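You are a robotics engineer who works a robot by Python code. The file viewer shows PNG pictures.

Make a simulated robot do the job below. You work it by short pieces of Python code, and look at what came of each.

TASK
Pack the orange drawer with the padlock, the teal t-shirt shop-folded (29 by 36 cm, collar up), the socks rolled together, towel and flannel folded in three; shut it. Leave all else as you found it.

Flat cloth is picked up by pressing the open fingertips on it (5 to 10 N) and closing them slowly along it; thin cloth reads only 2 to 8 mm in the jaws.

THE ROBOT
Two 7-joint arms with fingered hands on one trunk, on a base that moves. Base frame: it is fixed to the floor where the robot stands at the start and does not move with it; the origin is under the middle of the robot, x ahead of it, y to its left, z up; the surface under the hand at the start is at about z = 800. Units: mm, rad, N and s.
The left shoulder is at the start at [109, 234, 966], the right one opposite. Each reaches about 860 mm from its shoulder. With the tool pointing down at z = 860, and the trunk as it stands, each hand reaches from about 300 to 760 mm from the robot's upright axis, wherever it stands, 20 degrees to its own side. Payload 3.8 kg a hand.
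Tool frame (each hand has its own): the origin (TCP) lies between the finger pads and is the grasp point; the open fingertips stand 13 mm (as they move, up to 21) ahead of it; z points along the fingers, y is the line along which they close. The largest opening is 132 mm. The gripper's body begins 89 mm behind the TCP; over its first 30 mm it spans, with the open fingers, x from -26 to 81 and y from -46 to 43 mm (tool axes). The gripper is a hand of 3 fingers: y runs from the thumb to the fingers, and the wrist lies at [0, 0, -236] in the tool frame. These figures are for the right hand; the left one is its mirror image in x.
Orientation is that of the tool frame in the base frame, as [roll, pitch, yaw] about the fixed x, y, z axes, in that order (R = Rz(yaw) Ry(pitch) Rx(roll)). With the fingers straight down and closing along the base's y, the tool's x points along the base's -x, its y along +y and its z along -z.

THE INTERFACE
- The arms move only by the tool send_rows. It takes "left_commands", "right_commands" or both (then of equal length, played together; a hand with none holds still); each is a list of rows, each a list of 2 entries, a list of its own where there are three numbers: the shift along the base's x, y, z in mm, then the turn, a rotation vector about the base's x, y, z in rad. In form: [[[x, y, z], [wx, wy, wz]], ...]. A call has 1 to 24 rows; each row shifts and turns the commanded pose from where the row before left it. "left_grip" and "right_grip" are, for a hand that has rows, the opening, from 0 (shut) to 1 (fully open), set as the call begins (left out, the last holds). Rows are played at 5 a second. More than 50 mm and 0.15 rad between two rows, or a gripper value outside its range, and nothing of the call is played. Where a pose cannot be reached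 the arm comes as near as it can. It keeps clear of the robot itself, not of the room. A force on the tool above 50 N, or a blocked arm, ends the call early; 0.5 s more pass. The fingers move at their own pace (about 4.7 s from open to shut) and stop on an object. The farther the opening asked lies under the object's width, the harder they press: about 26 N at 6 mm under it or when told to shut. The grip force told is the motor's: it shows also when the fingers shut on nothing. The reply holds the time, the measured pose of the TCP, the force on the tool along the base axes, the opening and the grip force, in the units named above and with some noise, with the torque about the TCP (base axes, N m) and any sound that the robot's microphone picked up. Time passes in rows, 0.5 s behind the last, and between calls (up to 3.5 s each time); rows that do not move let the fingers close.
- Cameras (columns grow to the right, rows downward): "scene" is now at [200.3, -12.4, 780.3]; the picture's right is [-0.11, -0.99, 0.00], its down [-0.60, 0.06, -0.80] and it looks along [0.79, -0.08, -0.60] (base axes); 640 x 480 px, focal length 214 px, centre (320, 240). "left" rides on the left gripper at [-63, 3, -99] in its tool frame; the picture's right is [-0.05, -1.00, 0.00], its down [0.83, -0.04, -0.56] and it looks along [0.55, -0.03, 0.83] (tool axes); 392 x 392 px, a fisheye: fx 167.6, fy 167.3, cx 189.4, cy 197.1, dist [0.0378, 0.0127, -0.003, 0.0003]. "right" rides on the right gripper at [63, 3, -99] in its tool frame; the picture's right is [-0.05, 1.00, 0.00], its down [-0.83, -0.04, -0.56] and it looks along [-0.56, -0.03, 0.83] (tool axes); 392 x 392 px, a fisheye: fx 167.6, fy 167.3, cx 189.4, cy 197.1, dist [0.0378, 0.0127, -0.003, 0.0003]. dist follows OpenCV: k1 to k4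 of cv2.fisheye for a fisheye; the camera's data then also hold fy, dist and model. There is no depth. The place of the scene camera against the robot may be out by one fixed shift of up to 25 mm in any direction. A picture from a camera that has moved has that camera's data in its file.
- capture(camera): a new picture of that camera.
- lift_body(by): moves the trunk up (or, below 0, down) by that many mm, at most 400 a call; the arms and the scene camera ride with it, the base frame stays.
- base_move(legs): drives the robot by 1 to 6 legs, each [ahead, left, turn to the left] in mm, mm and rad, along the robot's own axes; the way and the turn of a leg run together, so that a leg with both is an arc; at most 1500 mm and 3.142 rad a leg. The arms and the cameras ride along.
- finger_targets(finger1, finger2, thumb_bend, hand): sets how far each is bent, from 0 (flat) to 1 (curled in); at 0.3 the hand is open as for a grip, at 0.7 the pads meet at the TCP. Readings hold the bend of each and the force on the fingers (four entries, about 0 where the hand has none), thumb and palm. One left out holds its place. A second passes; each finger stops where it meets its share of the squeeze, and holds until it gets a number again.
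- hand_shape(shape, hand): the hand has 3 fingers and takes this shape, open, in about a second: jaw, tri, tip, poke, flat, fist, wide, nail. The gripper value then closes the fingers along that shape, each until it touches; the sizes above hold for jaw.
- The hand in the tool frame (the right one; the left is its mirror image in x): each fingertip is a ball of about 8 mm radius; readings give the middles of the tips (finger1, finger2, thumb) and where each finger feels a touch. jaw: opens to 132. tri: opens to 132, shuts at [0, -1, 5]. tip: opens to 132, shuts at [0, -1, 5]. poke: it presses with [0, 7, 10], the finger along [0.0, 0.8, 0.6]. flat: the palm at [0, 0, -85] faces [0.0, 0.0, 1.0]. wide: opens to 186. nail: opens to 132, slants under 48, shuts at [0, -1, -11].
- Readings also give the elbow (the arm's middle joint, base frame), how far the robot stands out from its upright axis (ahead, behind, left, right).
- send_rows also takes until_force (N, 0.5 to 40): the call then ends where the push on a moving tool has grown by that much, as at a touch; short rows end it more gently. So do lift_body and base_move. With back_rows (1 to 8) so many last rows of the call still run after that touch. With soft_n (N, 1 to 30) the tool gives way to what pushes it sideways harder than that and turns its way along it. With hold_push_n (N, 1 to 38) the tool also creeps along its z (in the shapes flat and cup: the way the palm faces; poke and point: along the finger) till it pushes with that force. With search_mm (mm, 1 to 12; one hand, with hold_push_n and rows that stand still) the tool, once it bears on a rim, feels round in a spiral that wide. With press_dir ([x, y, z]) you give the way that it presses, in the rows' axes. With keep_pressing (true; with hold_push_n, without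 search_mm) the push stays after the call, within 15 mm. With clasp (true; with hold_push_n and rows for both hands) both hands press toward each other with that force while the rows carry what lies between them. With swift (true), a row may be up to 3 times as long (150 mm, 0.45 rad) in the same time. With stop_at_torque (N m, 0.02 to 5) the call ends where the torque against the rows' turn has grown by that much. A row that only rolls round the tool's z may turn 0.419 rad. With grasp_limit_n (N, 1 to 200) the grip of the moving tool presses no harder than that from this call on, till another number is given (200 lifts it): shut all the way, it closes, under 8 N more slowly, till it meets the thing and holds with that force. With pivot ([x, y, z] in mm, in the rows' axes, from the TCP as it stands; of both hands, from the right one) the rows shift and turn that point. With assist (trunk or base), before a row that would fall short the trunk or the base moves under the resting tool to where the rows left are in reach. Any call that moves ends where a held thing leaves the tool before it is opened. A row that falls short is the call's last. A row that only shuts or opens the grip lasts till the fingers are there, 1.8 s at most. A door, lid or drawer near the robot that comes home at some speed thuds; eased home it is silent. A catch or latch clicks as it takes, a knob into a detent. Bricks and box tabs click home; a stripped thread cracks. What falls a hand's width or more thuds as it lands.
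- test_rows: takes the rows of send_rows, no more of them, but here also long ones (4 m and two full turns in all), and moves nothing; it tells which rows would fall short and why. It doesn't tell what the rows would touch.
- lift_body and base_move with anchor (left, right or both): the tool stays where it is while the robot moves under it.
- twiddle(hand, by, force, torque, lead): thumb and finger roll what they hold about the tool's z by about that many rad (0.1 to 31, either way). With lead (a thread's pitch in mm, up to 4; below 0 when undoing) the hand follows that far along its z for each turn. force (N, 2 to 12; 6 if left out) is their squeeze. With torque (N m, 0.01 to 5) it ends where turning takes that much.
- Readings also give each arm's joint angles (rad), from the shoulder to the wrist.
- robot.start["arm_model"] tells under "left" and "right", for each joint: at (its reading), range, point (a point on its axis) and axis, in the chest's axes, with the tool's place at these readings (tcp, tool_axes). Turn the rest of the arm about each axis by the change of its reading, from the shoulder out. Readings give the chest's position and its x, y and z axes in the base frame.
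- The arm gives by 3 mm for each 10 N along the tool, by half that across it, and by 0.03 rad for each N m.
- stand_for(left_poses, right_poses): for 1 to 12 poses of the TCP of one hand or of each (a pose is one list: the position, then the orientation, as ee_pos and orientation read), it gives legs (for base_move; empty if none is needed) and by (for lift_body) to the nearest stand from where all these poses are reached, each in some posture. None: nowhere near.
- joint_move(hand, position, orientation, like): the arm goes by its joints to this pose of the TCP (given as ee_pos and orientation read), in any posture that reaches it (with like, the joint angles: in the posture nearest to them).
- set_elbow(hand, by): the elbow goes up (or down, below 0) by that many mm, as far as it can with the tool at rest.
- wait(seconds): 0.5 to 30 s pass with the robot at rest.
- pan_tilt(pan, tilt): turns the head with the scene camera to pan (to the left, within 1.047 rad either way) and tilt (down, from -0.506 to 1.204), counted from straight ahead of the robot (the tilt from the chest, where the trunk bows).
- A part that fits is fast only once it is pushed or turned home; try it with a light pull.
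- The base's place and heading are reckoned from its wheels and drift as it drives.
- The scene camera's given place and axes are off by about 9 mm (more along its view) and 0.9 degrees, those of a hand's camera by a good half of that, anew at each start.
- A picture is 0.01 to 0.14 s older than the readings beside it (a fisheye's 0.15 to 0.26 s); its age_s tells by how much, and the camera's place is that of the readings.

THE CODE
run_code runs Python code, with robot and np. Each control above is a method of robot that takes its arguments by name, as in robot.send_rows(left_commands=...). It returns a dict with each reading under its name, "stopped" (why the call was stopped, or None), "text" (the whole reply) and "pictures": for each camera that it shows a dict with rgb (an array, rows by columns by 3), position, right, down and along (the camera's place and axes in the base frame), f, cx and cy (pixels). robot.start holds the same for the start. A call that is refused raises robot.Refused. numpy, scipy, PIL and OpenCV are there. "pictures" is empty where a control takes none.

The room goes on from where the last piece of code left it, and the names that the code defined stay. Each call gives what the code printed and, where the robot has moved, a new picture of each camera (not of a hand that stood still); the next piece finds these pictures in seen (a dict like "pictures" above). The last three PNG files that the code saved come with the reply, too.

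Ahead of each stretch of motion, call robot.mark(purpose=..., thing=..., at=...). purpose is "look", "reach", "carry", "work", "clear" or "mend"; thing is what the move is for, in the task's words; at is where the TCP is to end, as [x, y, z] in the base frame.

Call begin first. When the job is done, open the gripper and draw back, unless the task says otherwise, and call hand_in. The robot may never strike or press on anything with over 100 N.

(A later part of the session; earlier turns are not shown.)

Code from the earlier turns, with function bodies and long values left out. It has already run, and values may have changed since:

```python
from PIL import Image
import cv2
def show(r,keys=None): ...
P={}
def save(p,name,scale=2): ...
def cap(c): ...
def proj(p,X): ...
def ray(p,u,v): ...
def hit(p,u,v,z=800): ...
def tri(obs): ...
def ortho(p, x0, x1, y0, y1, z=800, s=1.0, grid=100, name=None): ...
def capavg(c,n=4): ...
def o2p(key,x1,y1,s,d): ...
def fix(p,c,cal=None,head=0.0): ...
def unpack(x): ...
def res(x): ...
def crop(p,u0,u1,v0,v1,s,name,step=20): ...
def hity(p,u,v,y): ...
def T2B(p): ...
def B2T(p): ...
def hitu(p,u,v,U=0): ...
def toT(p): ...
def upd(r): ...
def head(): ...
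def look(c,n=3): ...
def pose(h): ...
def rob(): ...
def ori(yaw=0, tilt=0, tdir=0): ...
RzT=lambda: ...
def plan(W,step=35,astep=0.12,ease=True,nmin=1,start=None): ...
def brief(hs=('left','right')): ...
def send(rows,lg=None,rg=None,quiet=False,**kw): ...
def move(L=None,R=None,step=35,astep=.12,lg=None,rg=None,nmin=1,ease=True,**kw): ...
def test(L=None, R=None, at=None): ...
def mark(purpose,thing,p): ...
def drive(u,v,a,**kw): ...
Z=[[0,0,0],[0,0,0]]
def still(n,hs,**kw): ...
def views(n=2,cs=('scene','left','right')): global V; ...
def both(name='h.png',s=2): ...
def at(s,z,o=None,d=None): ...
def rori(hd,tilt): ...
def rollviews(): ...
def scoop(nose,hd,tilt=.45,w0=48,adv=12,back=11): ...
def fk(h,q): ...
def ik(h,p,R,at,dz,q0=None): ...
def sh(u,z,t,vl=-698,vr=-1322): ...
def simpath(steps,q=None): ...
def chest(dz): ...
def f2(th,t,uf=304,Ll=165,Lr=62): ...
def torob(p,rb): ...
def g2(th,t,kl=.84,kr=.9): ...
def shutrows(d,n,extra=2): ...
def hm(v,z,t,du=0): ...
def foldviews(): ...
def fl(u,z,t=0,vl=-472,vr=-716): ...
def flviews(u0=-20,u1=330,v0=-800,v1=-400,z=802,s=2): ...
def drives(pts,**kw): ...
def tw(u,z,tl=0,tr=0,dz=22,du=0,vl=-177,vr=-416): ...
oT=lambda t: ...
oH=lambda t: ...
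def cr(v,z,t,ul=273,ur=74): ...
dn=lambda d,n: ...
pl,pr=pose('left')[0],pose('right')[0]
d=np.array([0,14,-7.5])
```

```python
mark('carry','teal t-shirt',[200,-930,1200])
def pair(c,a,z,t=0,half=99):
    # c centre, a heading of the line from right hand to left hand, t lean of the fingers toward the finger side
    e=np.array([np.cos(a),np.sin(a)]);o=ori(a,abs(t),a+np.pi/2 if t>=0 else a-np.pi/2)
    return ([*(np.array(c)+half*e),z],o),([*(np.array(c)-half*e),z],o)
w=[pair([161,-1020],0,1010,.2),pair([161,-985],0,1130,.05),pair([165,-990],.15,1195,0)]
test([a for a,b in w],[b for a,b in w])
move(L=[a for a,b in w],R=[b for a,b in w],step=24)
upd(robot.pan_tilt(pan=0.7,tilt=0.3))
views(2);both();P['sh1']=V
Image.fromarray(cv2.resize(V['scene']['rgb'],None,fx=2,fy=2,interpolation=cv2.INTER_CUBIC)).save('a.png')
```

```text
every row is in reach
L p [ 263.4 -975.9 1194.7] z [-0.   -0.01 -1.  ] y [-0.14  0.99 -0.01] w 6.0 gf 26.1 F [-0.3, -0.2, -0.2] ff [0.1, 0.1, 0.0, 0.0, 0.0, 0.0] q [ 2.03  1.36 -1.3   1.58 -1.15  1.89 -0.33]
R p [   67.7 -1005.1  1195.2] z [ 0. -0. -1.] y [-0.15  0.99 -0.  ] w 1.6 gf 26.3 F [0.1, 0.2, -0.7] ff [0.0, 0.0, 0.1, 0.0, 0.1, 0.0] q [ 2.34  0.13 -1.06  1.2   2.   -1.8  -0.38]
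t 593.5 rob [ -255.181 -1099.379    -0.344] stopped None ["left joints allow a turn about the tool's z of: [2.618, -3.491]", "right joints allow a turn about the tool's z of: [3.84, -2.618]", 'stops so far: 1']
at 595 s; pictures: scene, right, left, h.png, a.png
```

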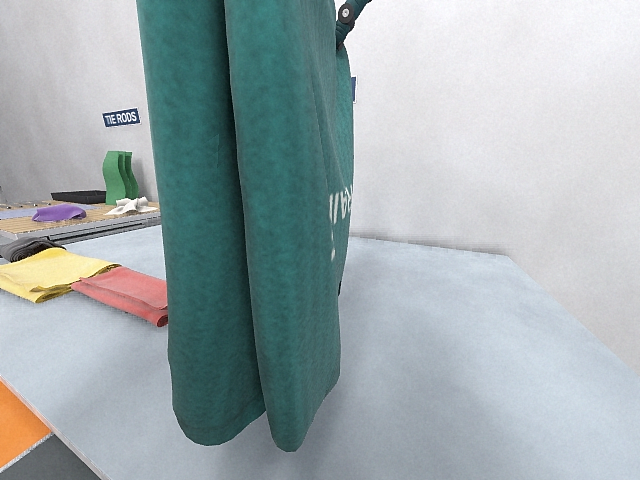

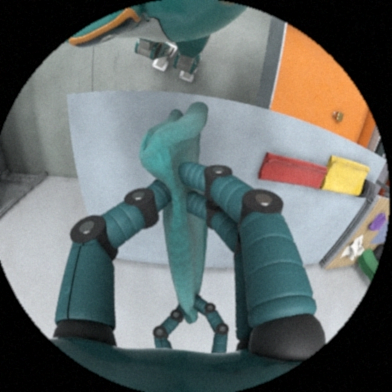

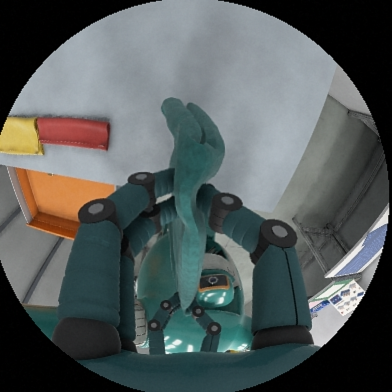

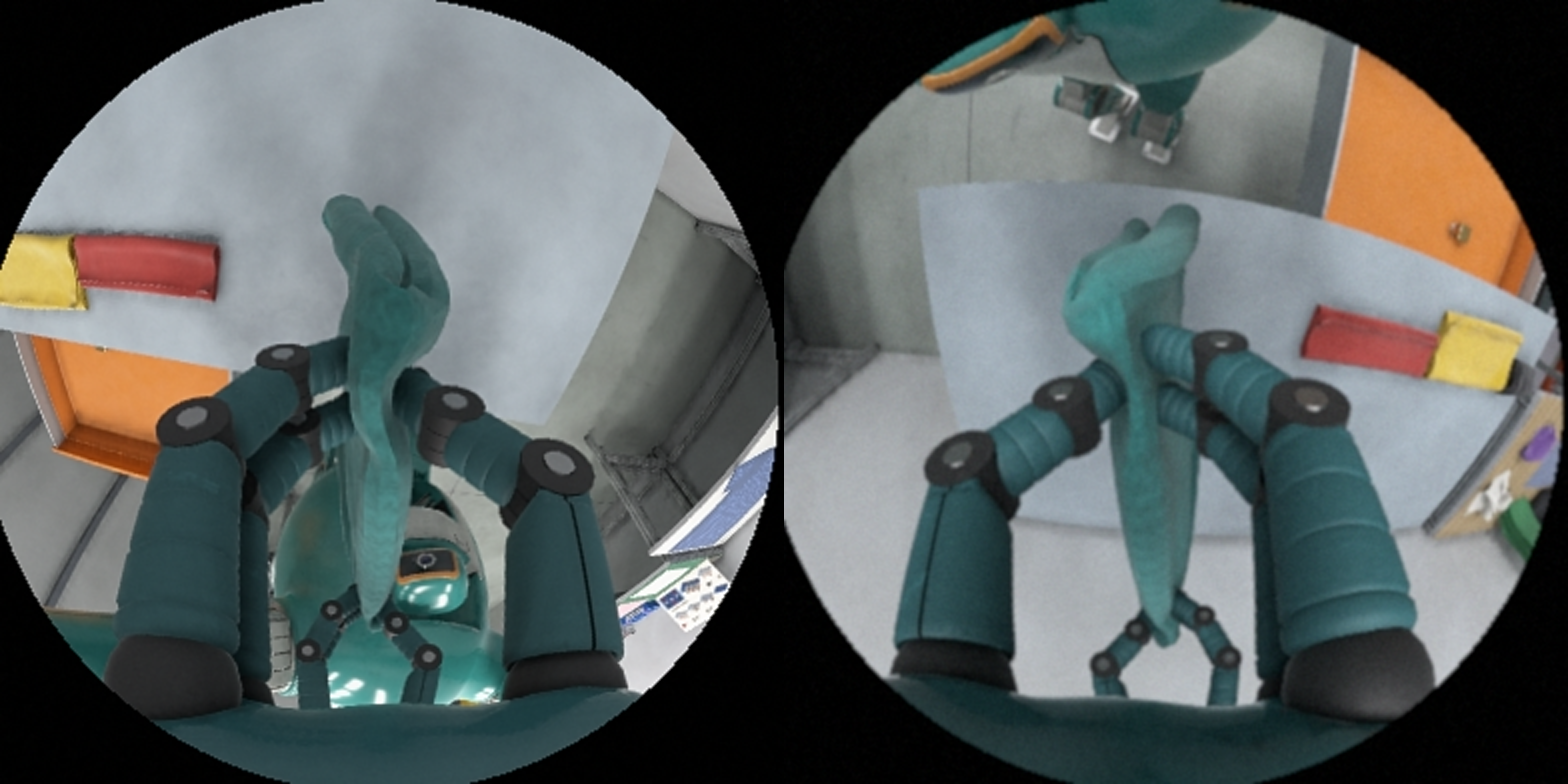

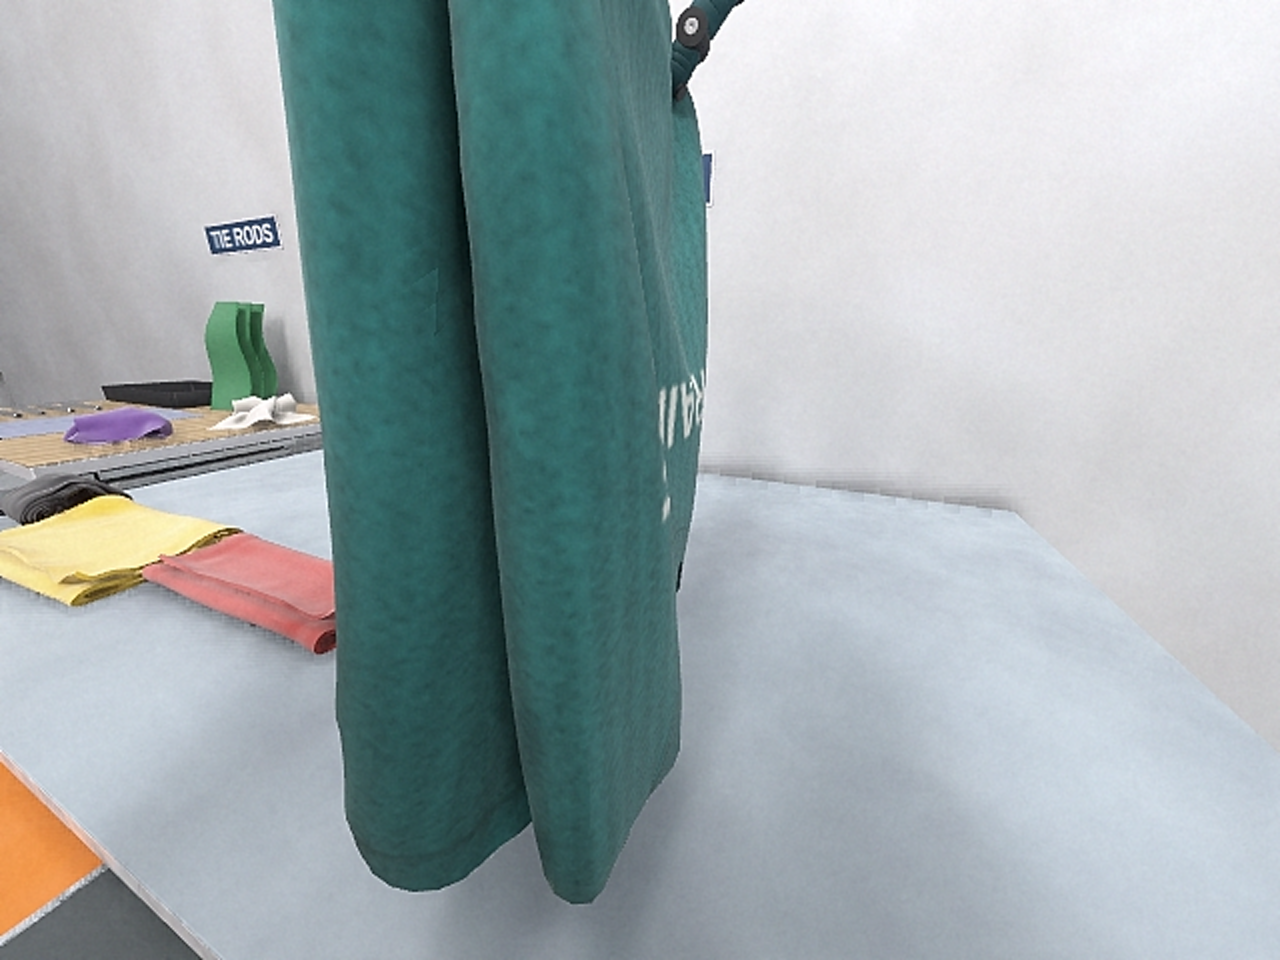

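```python
mark('carry','teal t-shirt',[-200,-460,1200])
c=rob();hd=np.array([np.cos(c[2]),np.sin(c[2])]);cen=c[:2]+490*hd;a1=c[2]+np.pi/2
w=[pair(np.array([165,-990])*(1-s)+cen*s+[25*np.sin(np.pi*s),0],.15+(a1-.15)*s,1200) for s in(.25,.5,.75,1)]
test([a for a,b in w],[b for a,b in w])
move(L=[a for a,b in w],R=[b for a,b in w],step=24,astep=.09,quiet=True)
drives([(-690,-1040,-0.05),(-700,-570,0.0)])
upd(robot.pan_tilt(pan=0.0,tilt=0.45))
views(1);both();P['sh2']=V
Image.fromarray(cv2.resize(V['scene']['rgb'],None,fx=2,fy=2,interpolation=cv2.INTER_CUBIC)).save('a.png')
```

```text
every row is in reach
L p [-229.5 -451.5 1200.2] z [ 0.  0. -1.] y [-1.   -0.01 -0.  ] w 5.7 gf 25.9 F [0.2, -0.3, 0.1] ff [0.0, 0.0, 0.0, 0.1, 0.0, 0.0] q [ 2.23  0.85 -1.5   1.29 -1.05  1.76  0.93]
R p [-227.3 -650.2 1199.8] z [ 0.  0. -1.] y [-1.   -0.01 -0.  ] w 1.6 gf 25.9 F [0.2, 0.1, -1.0] ff [0.1, 0.1, 0.0, 0.0, 0.0, 0.1] q [ 2.13  0.82 -1.33  1.27  1.98 -1.84 -2.17]
t 606.5 rob [-723.511 -558.01     0.007] stopped None ['stops so far: 1']
at 608 s; pictures: scene, right, left, h.png, a.png
```

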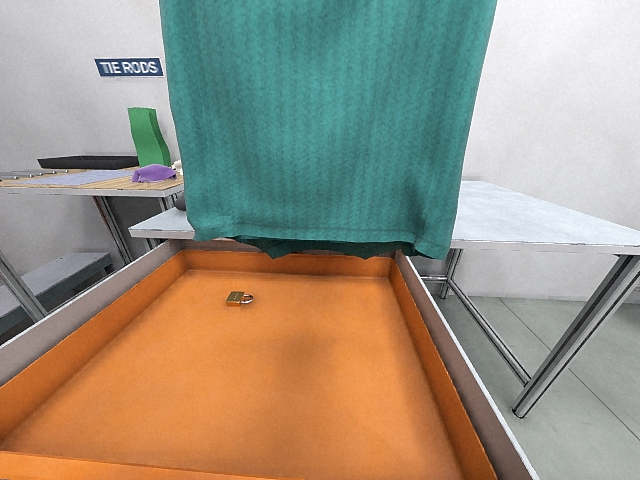

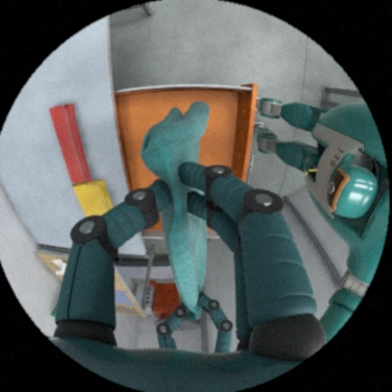

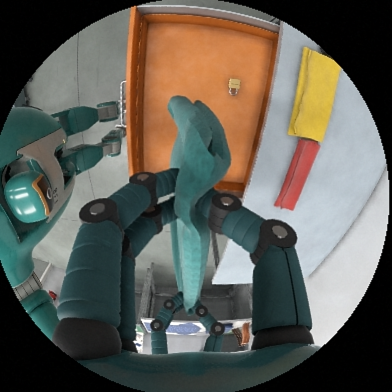

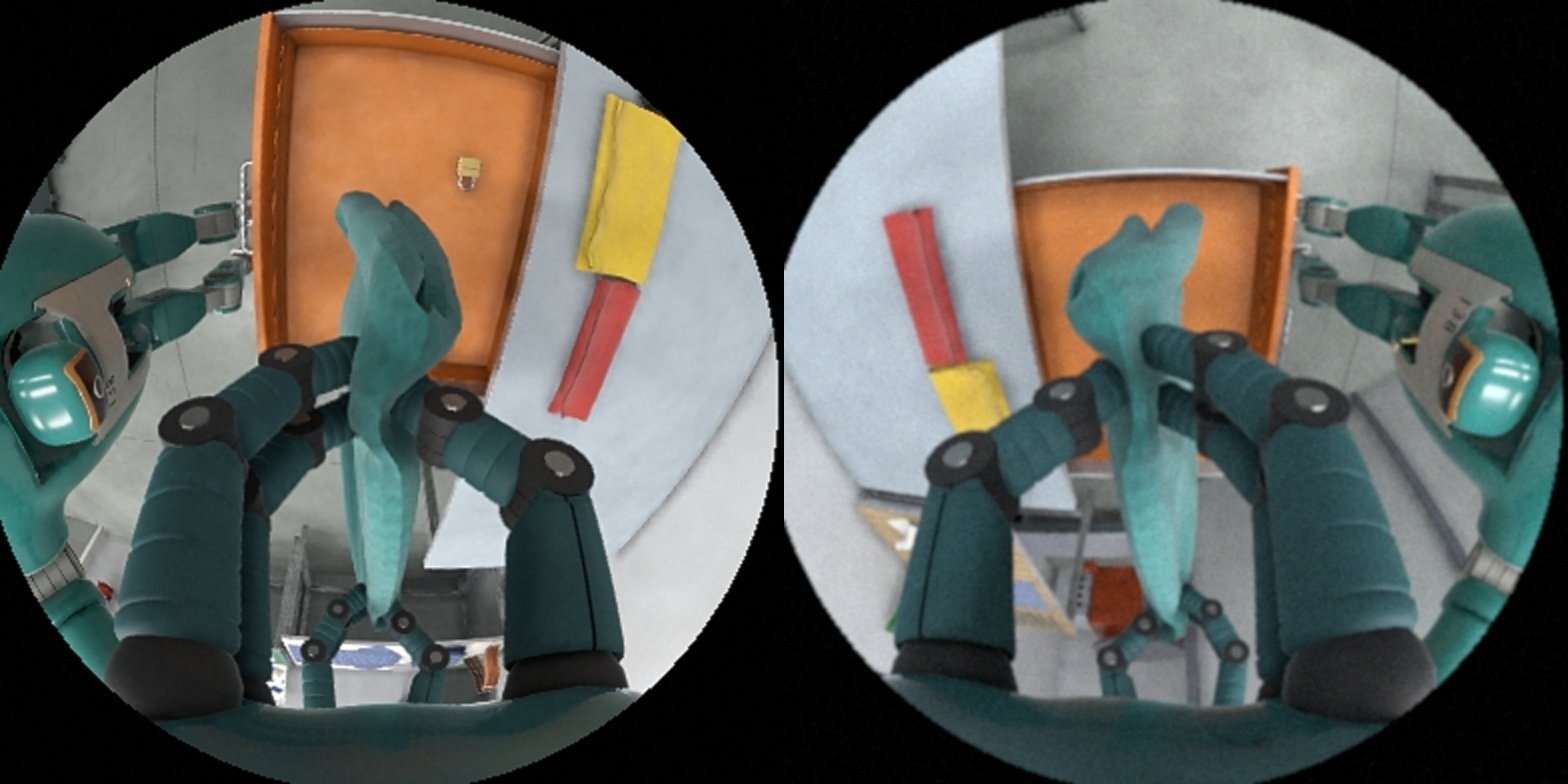

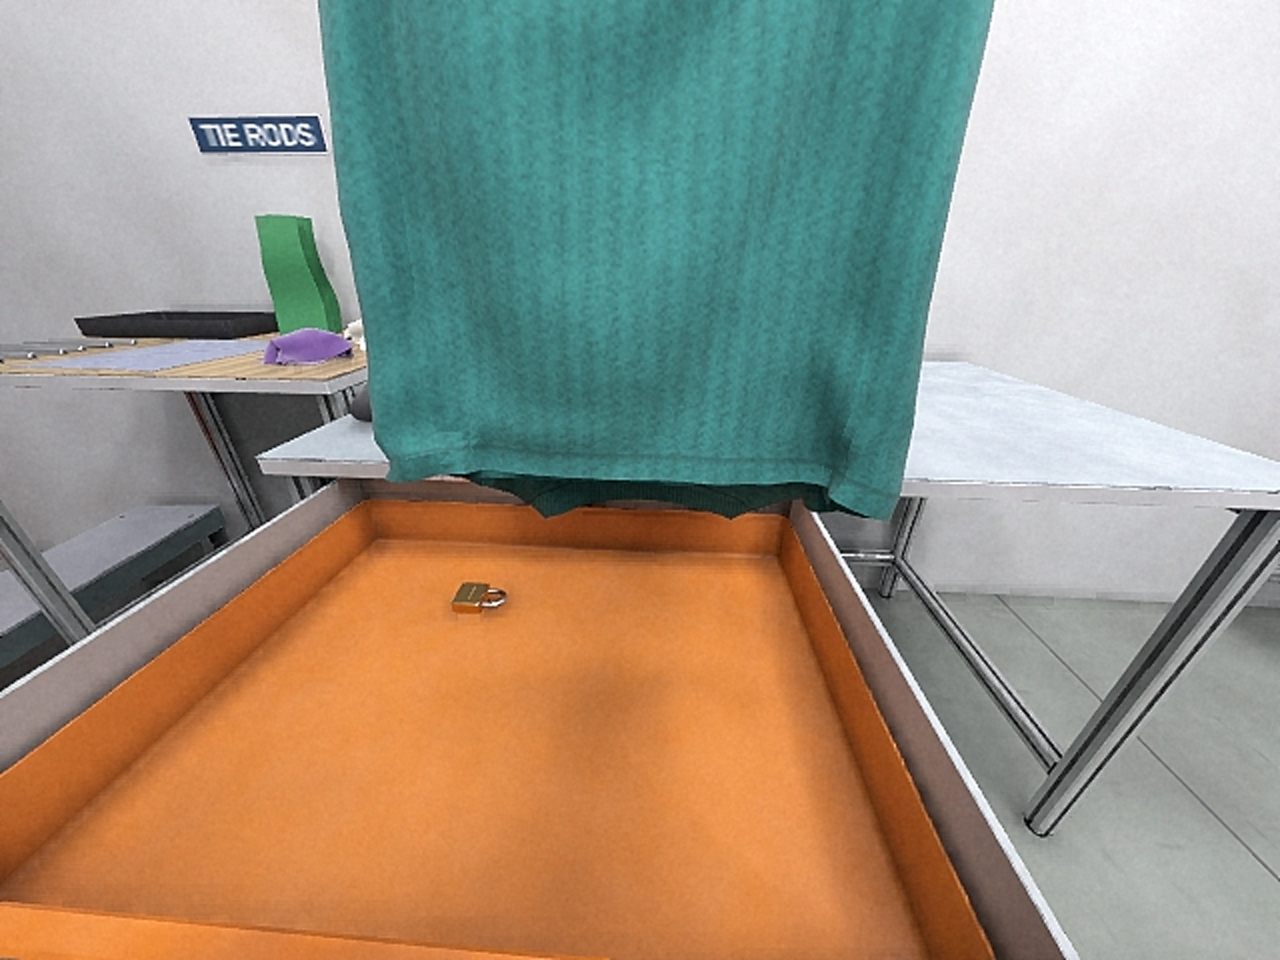

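```python
def hitu(p,x,y,u):
    d=ray(p,x,y);return p['position']+d*(u-p['position'][0])/d[0]
p=V['scene'];print(p['position'])
for u in(-215,-228,-245):
    print(u,'collar',hitu(p,273.5,259,u).round(),hitu(p,365,260,u).round(),'hem',hitu(p,320,240,u).round(),'hemL',hitu(p,197,241,u).round(),'hemR',hitu(p,444,259,u).round(),'sides',hitu(p,178,140,u).round(),hitu(p,469,140,u).round())
print('hemL',tri([(p,195,238),(V['left'],172,99)]),'hemR',tri([(p,444,257),(V['right'],202,103)]))
print('floor',[hit(p,*x,647.5).round() for x in[(186,270),(388.5,277),(20,435),(455,460)]])
ims=[ortho(V[c],-500,80,-780,-60,z=647.5,s=1.1,grid=50) for c in('left','right')]
Image.fromarray(np.hstack(ims)).save('b.png')
ims=[ortho(V[c],-500,80,-780,-60,z=768,s=1.1,grid=50) for c in('left','right')]
Image.fromarray(np.hstack(ims)).save('c.png')
```

```text
[-493.402 -544.806 1025.655]
-215 collar [-215. -468.  852.] [-215. -607.  853.] hem [-215. -539.  886.] hemL [-215. -357.  881.] hemR [-215. -725.  857.] sides [-215. -369. 1017.] [-215. -711. 1019.]
-228 collar [-228. -472.  860.] [-228. -604.  861.] hem [-228. -539.  893.] hemL [-228. -366.  888.] hemR [-228. -716.  865.] sides [-228. -377. 1017.] [-228. -703. 1019.]
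-245 collar [-245. -476.  871.] [-245. -601.  872.] hem [-245. -540.  901.] hemL [-245. -377.  897.] hemR [-245. -705.  876.] sides [-245. -388. 1018.] [-245. -693. 1019.]
hemL (array([-269.688, -391.971,  913.417]), [0.4874472455568733, 0.4874472455568808]) hemR (array([-262.932, -695.589,  888.54 ]), [2.2611353067060156, 2.2611353067061373])
floor [array([  42., -124.,  648.]), array([  25., -736.,  648.]), array([-358., -126.,  648.]), array([-369., -719.,  648.])]
at 608 s; pictures: b.png, c.png
```

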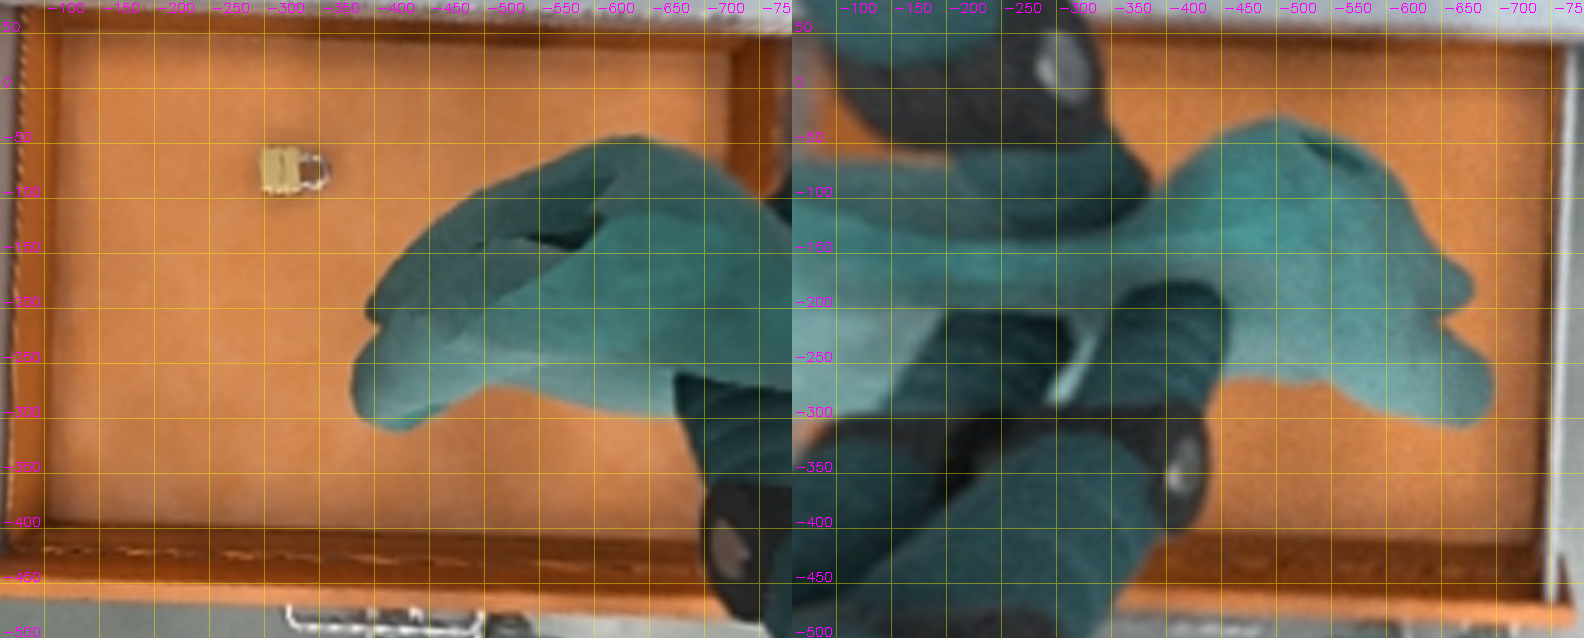

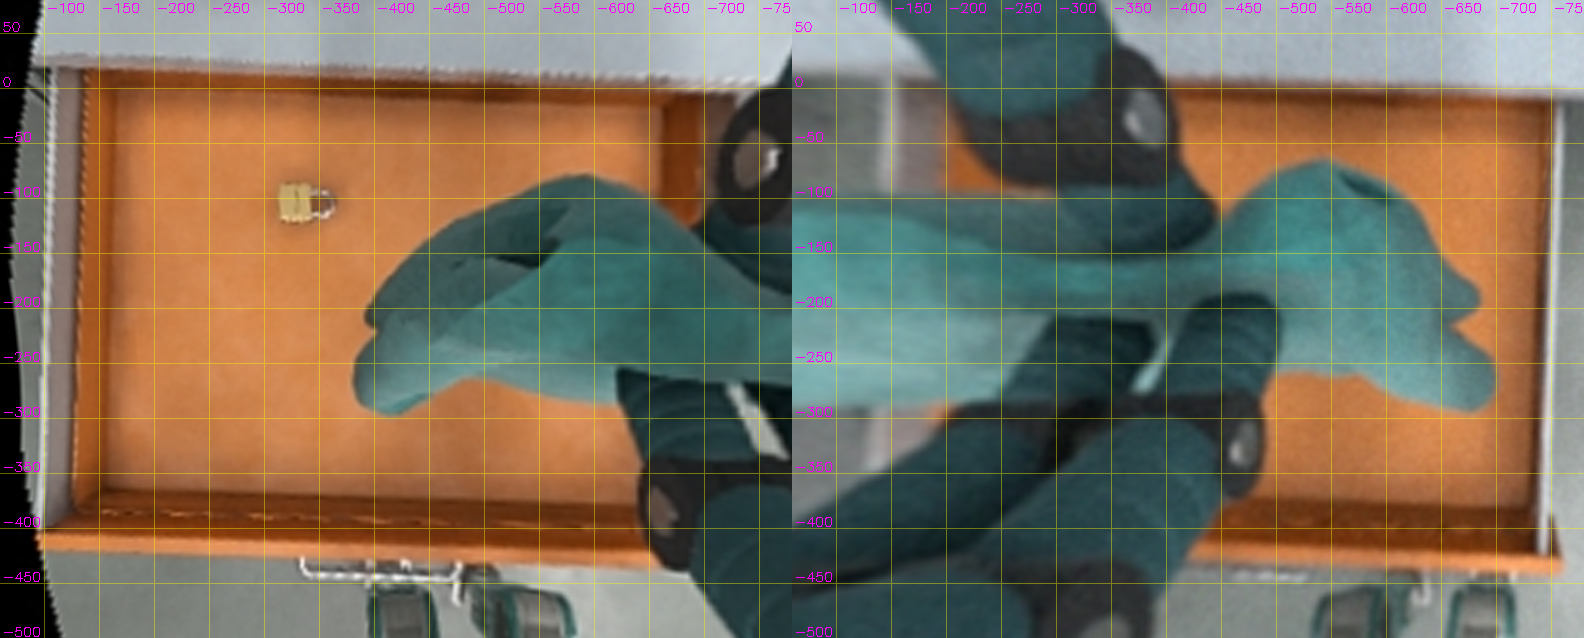

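```python
import inspect
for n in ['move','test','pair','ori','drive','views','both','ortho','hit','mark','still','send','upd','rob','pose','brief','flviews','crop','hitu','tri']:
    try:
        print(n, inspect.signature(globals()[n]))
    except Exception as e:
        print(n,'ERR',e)
print(rob()); brief()
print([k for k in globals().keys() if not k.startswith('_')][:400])
```

```text
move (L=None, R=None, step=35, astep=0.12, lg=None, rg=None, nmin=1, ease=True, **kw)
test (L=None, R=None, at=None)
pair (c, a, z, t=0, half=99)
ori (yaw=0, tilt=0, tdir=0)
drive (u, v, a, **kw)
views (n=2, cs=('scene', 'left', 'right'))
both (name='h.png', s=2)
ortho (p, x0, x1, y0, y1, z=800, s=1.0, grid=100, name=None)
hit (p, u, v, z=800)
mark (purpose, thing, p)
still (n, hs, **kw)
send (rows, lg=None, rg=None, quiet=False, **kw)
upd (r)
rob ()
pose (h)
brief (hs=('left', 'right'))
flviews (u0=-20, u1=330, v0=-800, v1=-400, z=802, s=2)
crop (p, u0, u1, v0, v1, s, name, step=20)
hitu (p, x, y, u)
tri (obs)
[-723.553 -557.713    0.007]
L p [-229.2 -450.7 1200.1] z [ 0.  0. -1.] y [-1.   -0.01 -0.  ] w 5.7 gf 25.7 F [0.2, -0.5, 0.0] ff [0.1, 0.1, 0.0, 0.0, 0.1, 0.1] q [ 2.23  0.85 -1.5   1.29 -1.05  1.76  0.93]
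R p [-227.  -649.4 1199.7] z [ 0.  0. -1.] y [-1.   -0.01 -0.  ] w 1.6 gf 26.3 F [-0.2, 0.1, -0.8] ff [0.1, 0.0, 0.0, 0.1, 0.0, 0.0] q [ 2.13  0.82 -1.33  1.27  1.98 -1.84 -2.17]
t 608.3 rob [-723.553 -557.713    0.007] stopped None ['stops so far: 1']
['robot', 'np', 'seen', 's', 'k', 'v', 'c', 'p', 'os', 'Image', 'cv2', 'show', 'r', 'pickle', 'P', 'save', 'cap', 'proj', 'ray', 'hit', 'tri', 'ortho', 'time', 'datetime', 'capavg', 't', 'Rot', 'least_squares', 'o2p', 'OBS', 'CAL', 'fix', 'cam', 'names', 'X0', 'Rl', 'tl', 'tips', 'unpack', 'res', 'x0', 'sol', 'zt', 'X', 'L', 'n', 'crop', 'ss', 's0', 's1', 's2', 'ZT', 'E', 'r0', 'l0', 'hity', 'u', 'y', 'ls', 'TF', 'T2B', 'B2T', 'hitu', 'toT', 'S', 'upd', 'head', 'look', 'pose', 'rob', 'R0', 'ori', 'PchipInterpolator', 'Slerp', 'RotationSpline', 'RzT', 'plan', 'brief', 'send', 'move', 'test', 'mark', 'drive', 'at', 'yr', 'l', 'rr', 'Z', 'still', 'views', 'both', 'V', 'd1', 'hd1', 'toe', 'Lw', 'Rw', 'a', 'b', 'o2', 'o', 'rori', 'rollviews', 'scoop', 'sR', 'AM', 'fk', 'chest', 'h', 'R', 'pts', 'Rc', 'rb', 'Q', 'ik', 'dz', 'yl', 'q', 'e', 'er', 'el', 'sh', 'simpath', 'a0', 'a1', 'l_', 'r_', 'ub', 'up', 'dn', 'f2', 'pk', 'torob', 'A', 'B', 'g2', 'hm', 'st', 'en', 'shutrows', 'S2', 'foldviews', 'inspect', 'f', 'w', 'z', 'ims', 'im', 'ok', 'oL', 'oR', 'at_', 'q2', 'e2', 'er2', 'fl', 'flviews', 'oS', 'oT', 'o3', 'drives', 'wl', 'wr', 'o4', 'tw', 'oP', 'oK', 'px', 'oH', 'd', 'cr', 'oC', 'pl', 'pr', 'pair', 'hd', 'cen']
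at 608 s; pictures: none, as the robot has not moved
```

```python
V=views(2)
print(V.keys())
Image.fromarray(V['scene']['rgb']).resize((1280,960),Image.LANCZOS).save('sc.png')
both()
for c in V: print(c, np.round(V[c]['position'],1), np.round(V[c]['along'],2))
```

```text
dict_keys(['scene', 'left', 'right'])
scene [-493.4 -544.8 1025.7] [ 0.89  0.02 -0.45]
left [-234.  -387.8 1300.1] [ 0.04 -0.55 -0.83]
right [-232.9 -710.6 1293.6] [ 0.02  0.55 -0.83]
at 608 s; pictures: sc.png, h.png
```

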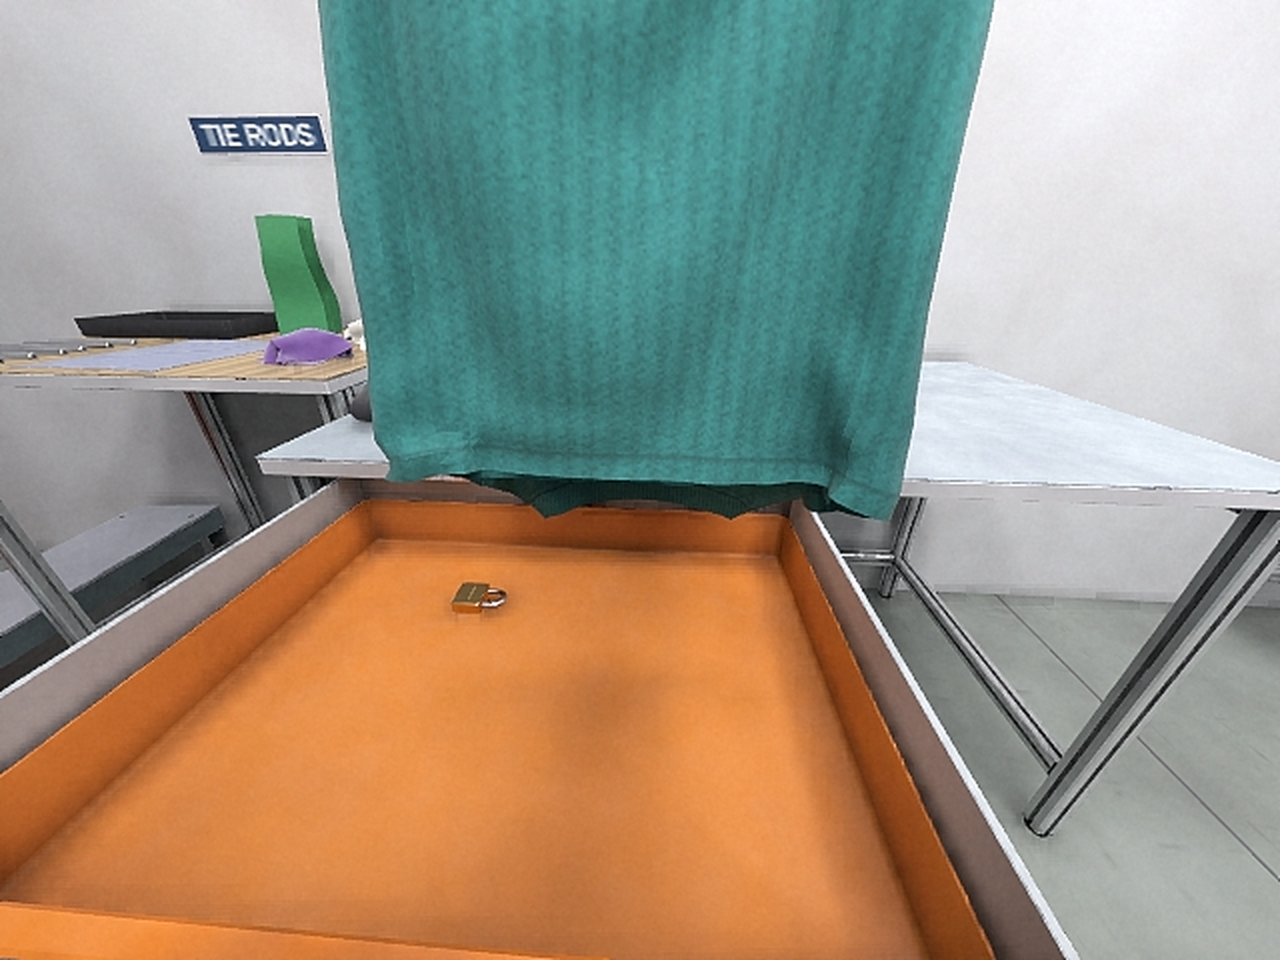

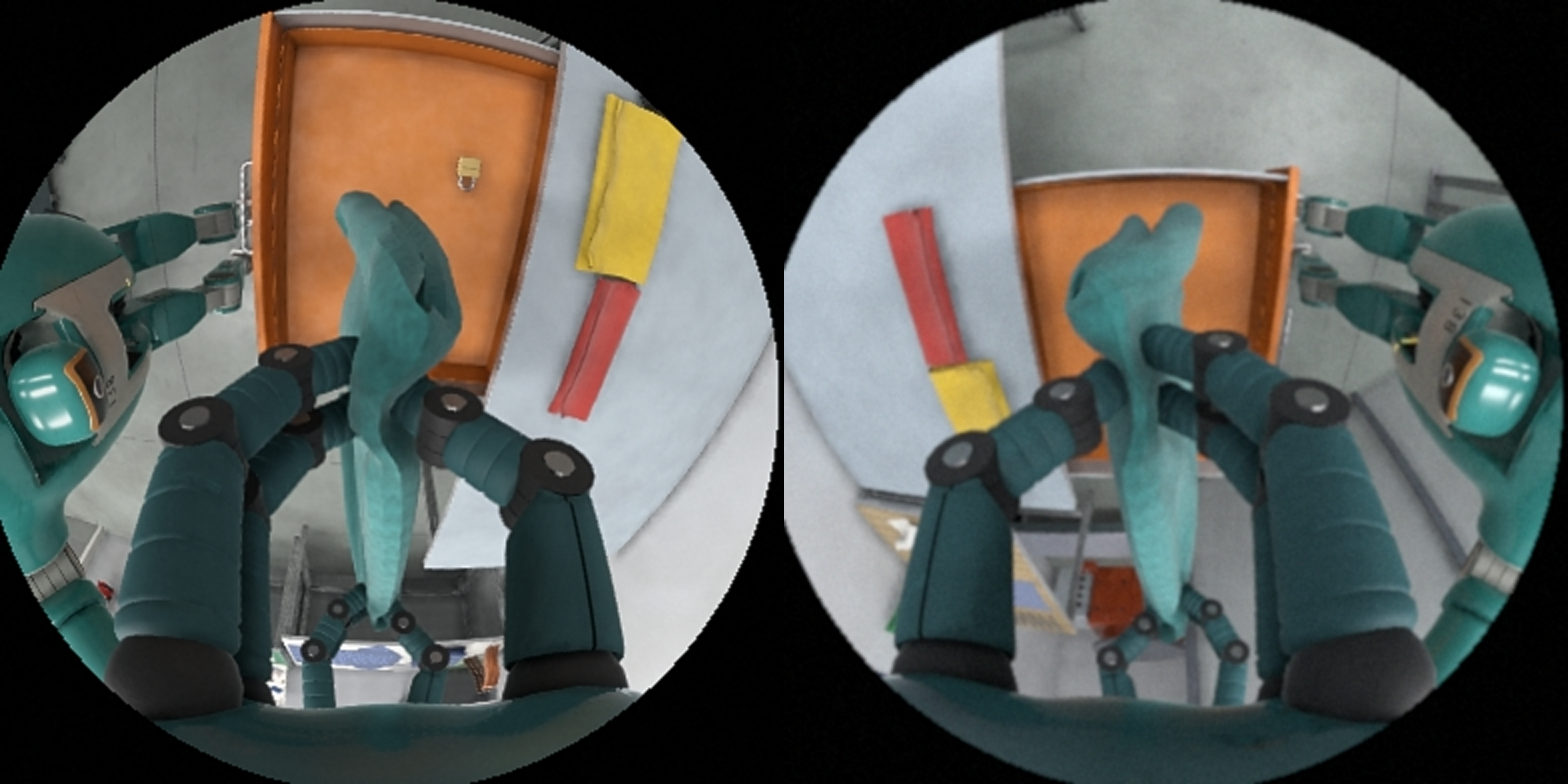

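```python
pl=V['left']; pr=V['right']
for nm,p,x,y,zs in [('L hem',pl,345/2,198/2,[895]),('L shoulder',pl,397/2,203/2,[885]),('L bulge',pl,460/2,310/2,[1000,1050,1100]),
                 ('R hem',pr,(1187-784)/2,207/2,[895]),('R shoulder',pr,(1137-784)/2,216/2,[885]),('R bulge',pr,(1068-784)/2,290/2,[1000,1050,1100])]:
    print(nm,[np.round(hit(p,x,y,z)) for z in zs])
# table edge and drawer
for nm,p,pts_,z in [('edgeL',pl,[(562,50),(540,190),(515,290),(490,390)],798),('edgeR',pr,[(1004-784,50),(1012-784,170),(1030-784,290),(1050-784,400)],798)]:
    print(nm,[np.round(hit(p,x/2,y/2,z)) for x,y in pts_])
oa=ortho(pl,-500,100,-800,-50,648,1.2,50); ob=ortho(pr,-500,100,-800,-50,648,1.2,50)
print(type(oa))
def PP(u,z,t,vc=-564): return pair([u,vc],np.pi/2,z,t)
print(PP(-40,1200,-0.3))
```

```text
L hem [array([-271., -392.,  895.])]
L shoulder [array([-211., -394.,  885.])]
L bulge [array([-149., -485., 1000.]), array([-164., -469., 1050.]), array([-178., -453., 1100.])]
R hem [array([-262., -697.,  895.])]
R shoulder [array([-205., -688.,  885.])]
R bulge [array([-146., -634., 1000.]), array([-160., -647., 1050.]), array([-175., -660., 1100.])]
edgeL [array([  10., -120.,  798.]), array([   2., -345.,  798.]), array([  -7., -507.,  798.]), array([  -7., -697.,  798.])]
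edgeR [array([ -32., -956.,  798.]), array([ -26., -774.,  798.]), array([ -23., -589.,  798.]), array([ -13., -380.,  798.])]
<class 'numpy.ndarray'>
(([np.float64(-39.99999999999999), np.float64(-465.0), 1200], Rotation.from_matrix(array([[-0.   , -0.955,  0.296],
                            [-1.   ,  0.   ,  0.   ],
                            [-0.   , -0.296, -0.955]]))), ([np.float64(-40.00000000000001), np.float64(-663.0), 1200], Rotation.from_matrix(array([[-0.   , -0.955,  0.296],
                            [-1.   ,  0.   ,  0.   ],
                            [-0.   , -0.296, -0.955]]))))
at 608 s; pictures: none, as the robot has not moved
```

```python
Image.fromarray(np.hstack([oa,ob])).save('o.png')
sc=V['scene']
print('edge',[np.round(hit(sc,x/2,y/2,798)) for x,y in [(260,457),(385,461),(905,481),(1270,492)]])
print('floor',[np.round(hit(sc,x/2,y/2,648)) for x,y in [(378,541),(778,556),(8,898),(920,950)]])
l=[];r_=[]
for u,z,t in [(-45,1200,-0.3),(-40,1050,-0.3),(-40,990,-0.3),(-60,955,-0.3),(-200,800,-0.3),(-330,690,-0.1)]:
    a,b=PP(u,z,t); l.append(a); r_.append(b)
print(test(l,r_))
```

```text
edge [array([ 11., -36., 798.]), array([   4., -206.,  798.]), array([ -31., -850.,  798.]), array([  -46., -1254.,   798.])]
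floor [array([  39., -135.,  648.]), array([  20., -735.,  648.]), array([-373., -125.,  648.]), array([-382., -717.,  648.])]
left hand would fall short: row 1 (row 1: the arm is stretched; short by 17.0 mm and 0.017 rad; another posture of the arm reaches the last pose; with assist the robot looks for a place from which the rows are in reach)
right hand would fall short: row 1 (row 1: the arm is stretched; short by 6.0 mm and 0.0 rad; another posture of the arm reaches the last pose; with assist the robot looks for a place from which the rows are in reach)
None
at 608 s; pictures: scene, o.png
```

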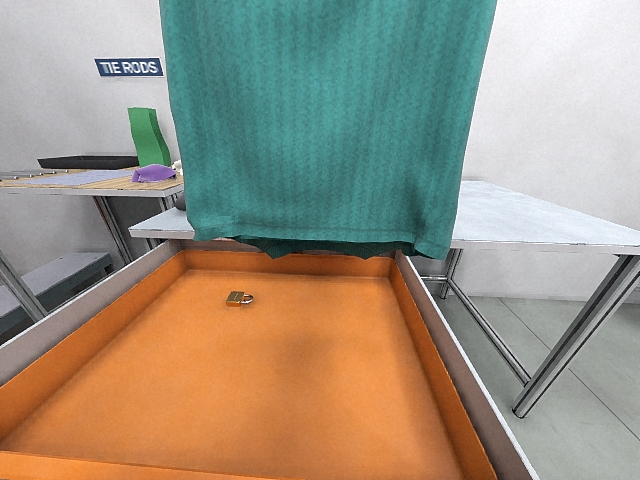

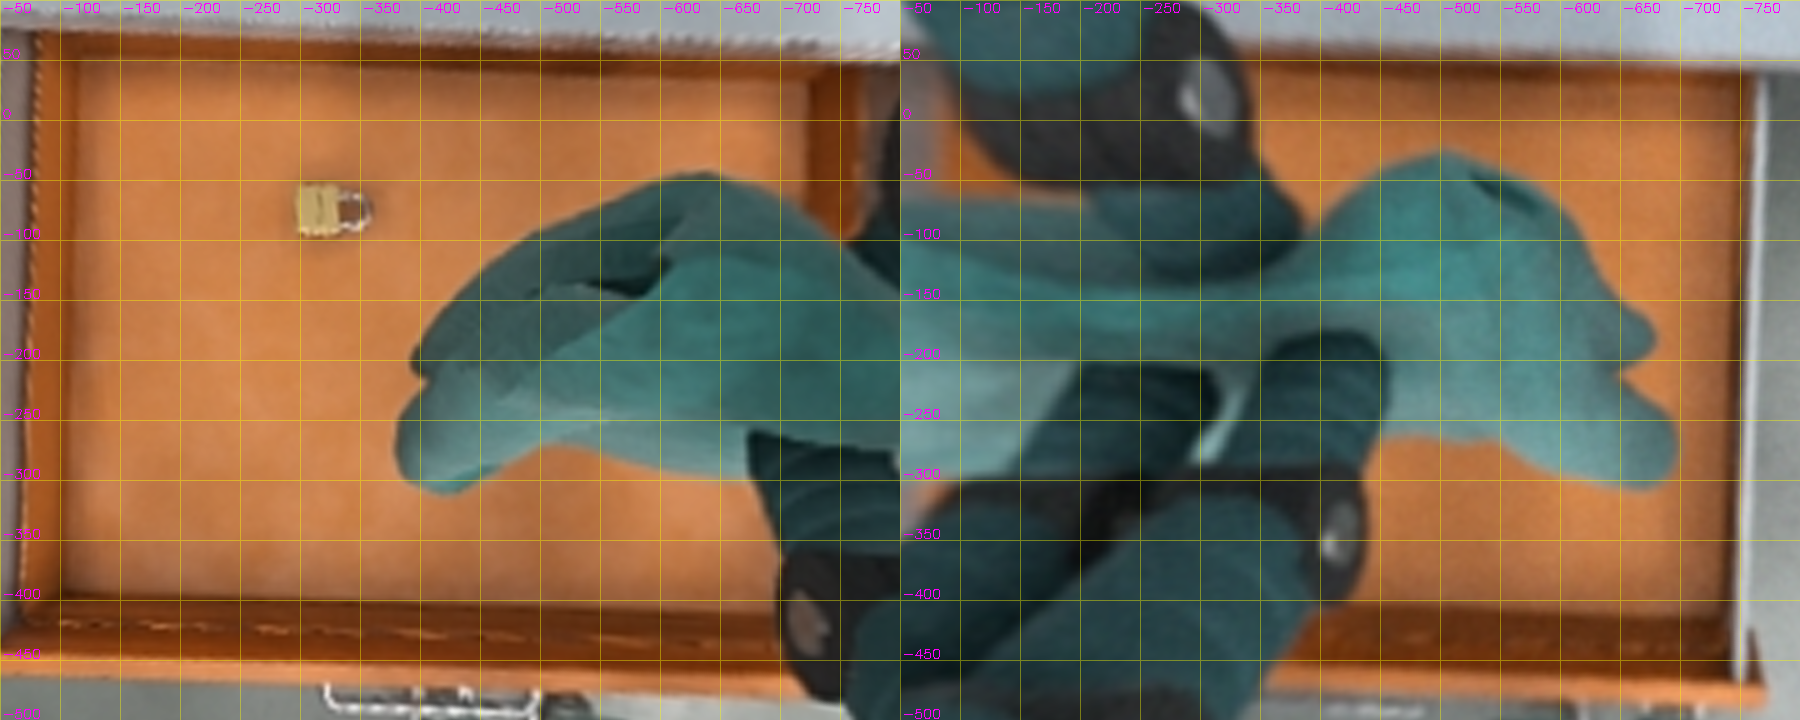

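```python
def PP(u,z,t,vc=-571,a=np.pi/2-0.03): return pair([u,vc],a,z,t)
def path(ws):
    l=[];r_=[]
    for w in ws:
        a,b=PP(*w); l.append(a); r_.append(b)
    return l,r_
l,r_=path([(-120,1150,-0.2,-565),(-72,1060,-0.35),(-50,1015,-0.42),(-15,1008,-0.48)])
test(l,r_)
l2,r2=path([(-120,1150,-0.2,-565),(-72,1060,-0.35),(-50,1015,-0.42),(-15,1008,-0.48),(-40,940,-0.45),(-200,780,-0.3,-566),(-355,685,0.0,-562)])
test(l2,r2)
```

```text
every row is in reach
every row is in reach
at 608 s; pictures: scene
```

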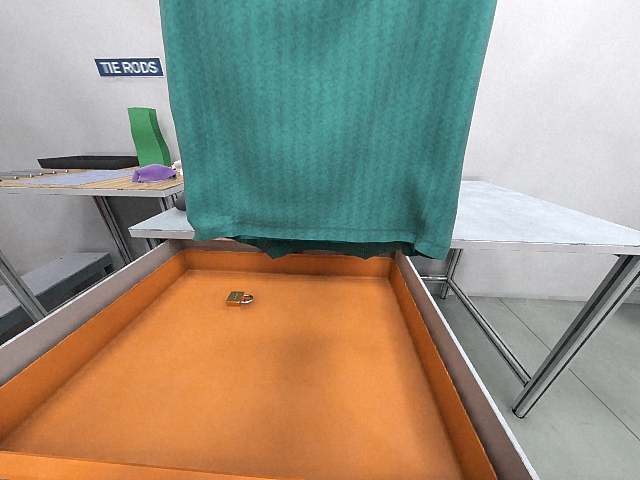

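```python
mark('carry','teal t-shirt',[-15,-571,1008])
move(L=l,R=r_,step=20,astep=0.06)
V=views(2)
Image.fromarray(V['scene']['rgb']).resize((1280,960),Image.LANCZOS).save('sc.png')
both()
```

```text
L p [ -12.6 -472.  1007.5] z [ 0.46 -0.01 -0.89] y [-0.89  0.03 -0.46] w 5.7 gf 26.3 F [0.4, -0.2, -0.1] ff [0.0, 0.1, 0.0, 0.0, 0.1, 0.0] q [ 1.89  0.55 -1.63  0.91 -1.55  1.08  0.77]
R p [ -18.  -670.  1007.7] z [ 0.46 -0.02 -0.89] y [-0.89  0.03 -0.46] w 1.6 gf 26.3 F [-0.8, 0.5, -1.2] ff [0.0, 0.1, 0.0, 0.0, 0.1, 0.1] q [ 1.81  0.64 -1.48  1.01  1.43 -1.17 -2.29]
t 612.3 rob [-723.553 -557.713    0.007] stopped None ["left joints allow a turn about the tool's z of: [3.665, -2.269]", "right joints allow a turn about the tool's z of: [5.411, -0.698]", 'stops so far: 1']
at 614 s; pictures: scene, right, left, sc.png, h.png
```

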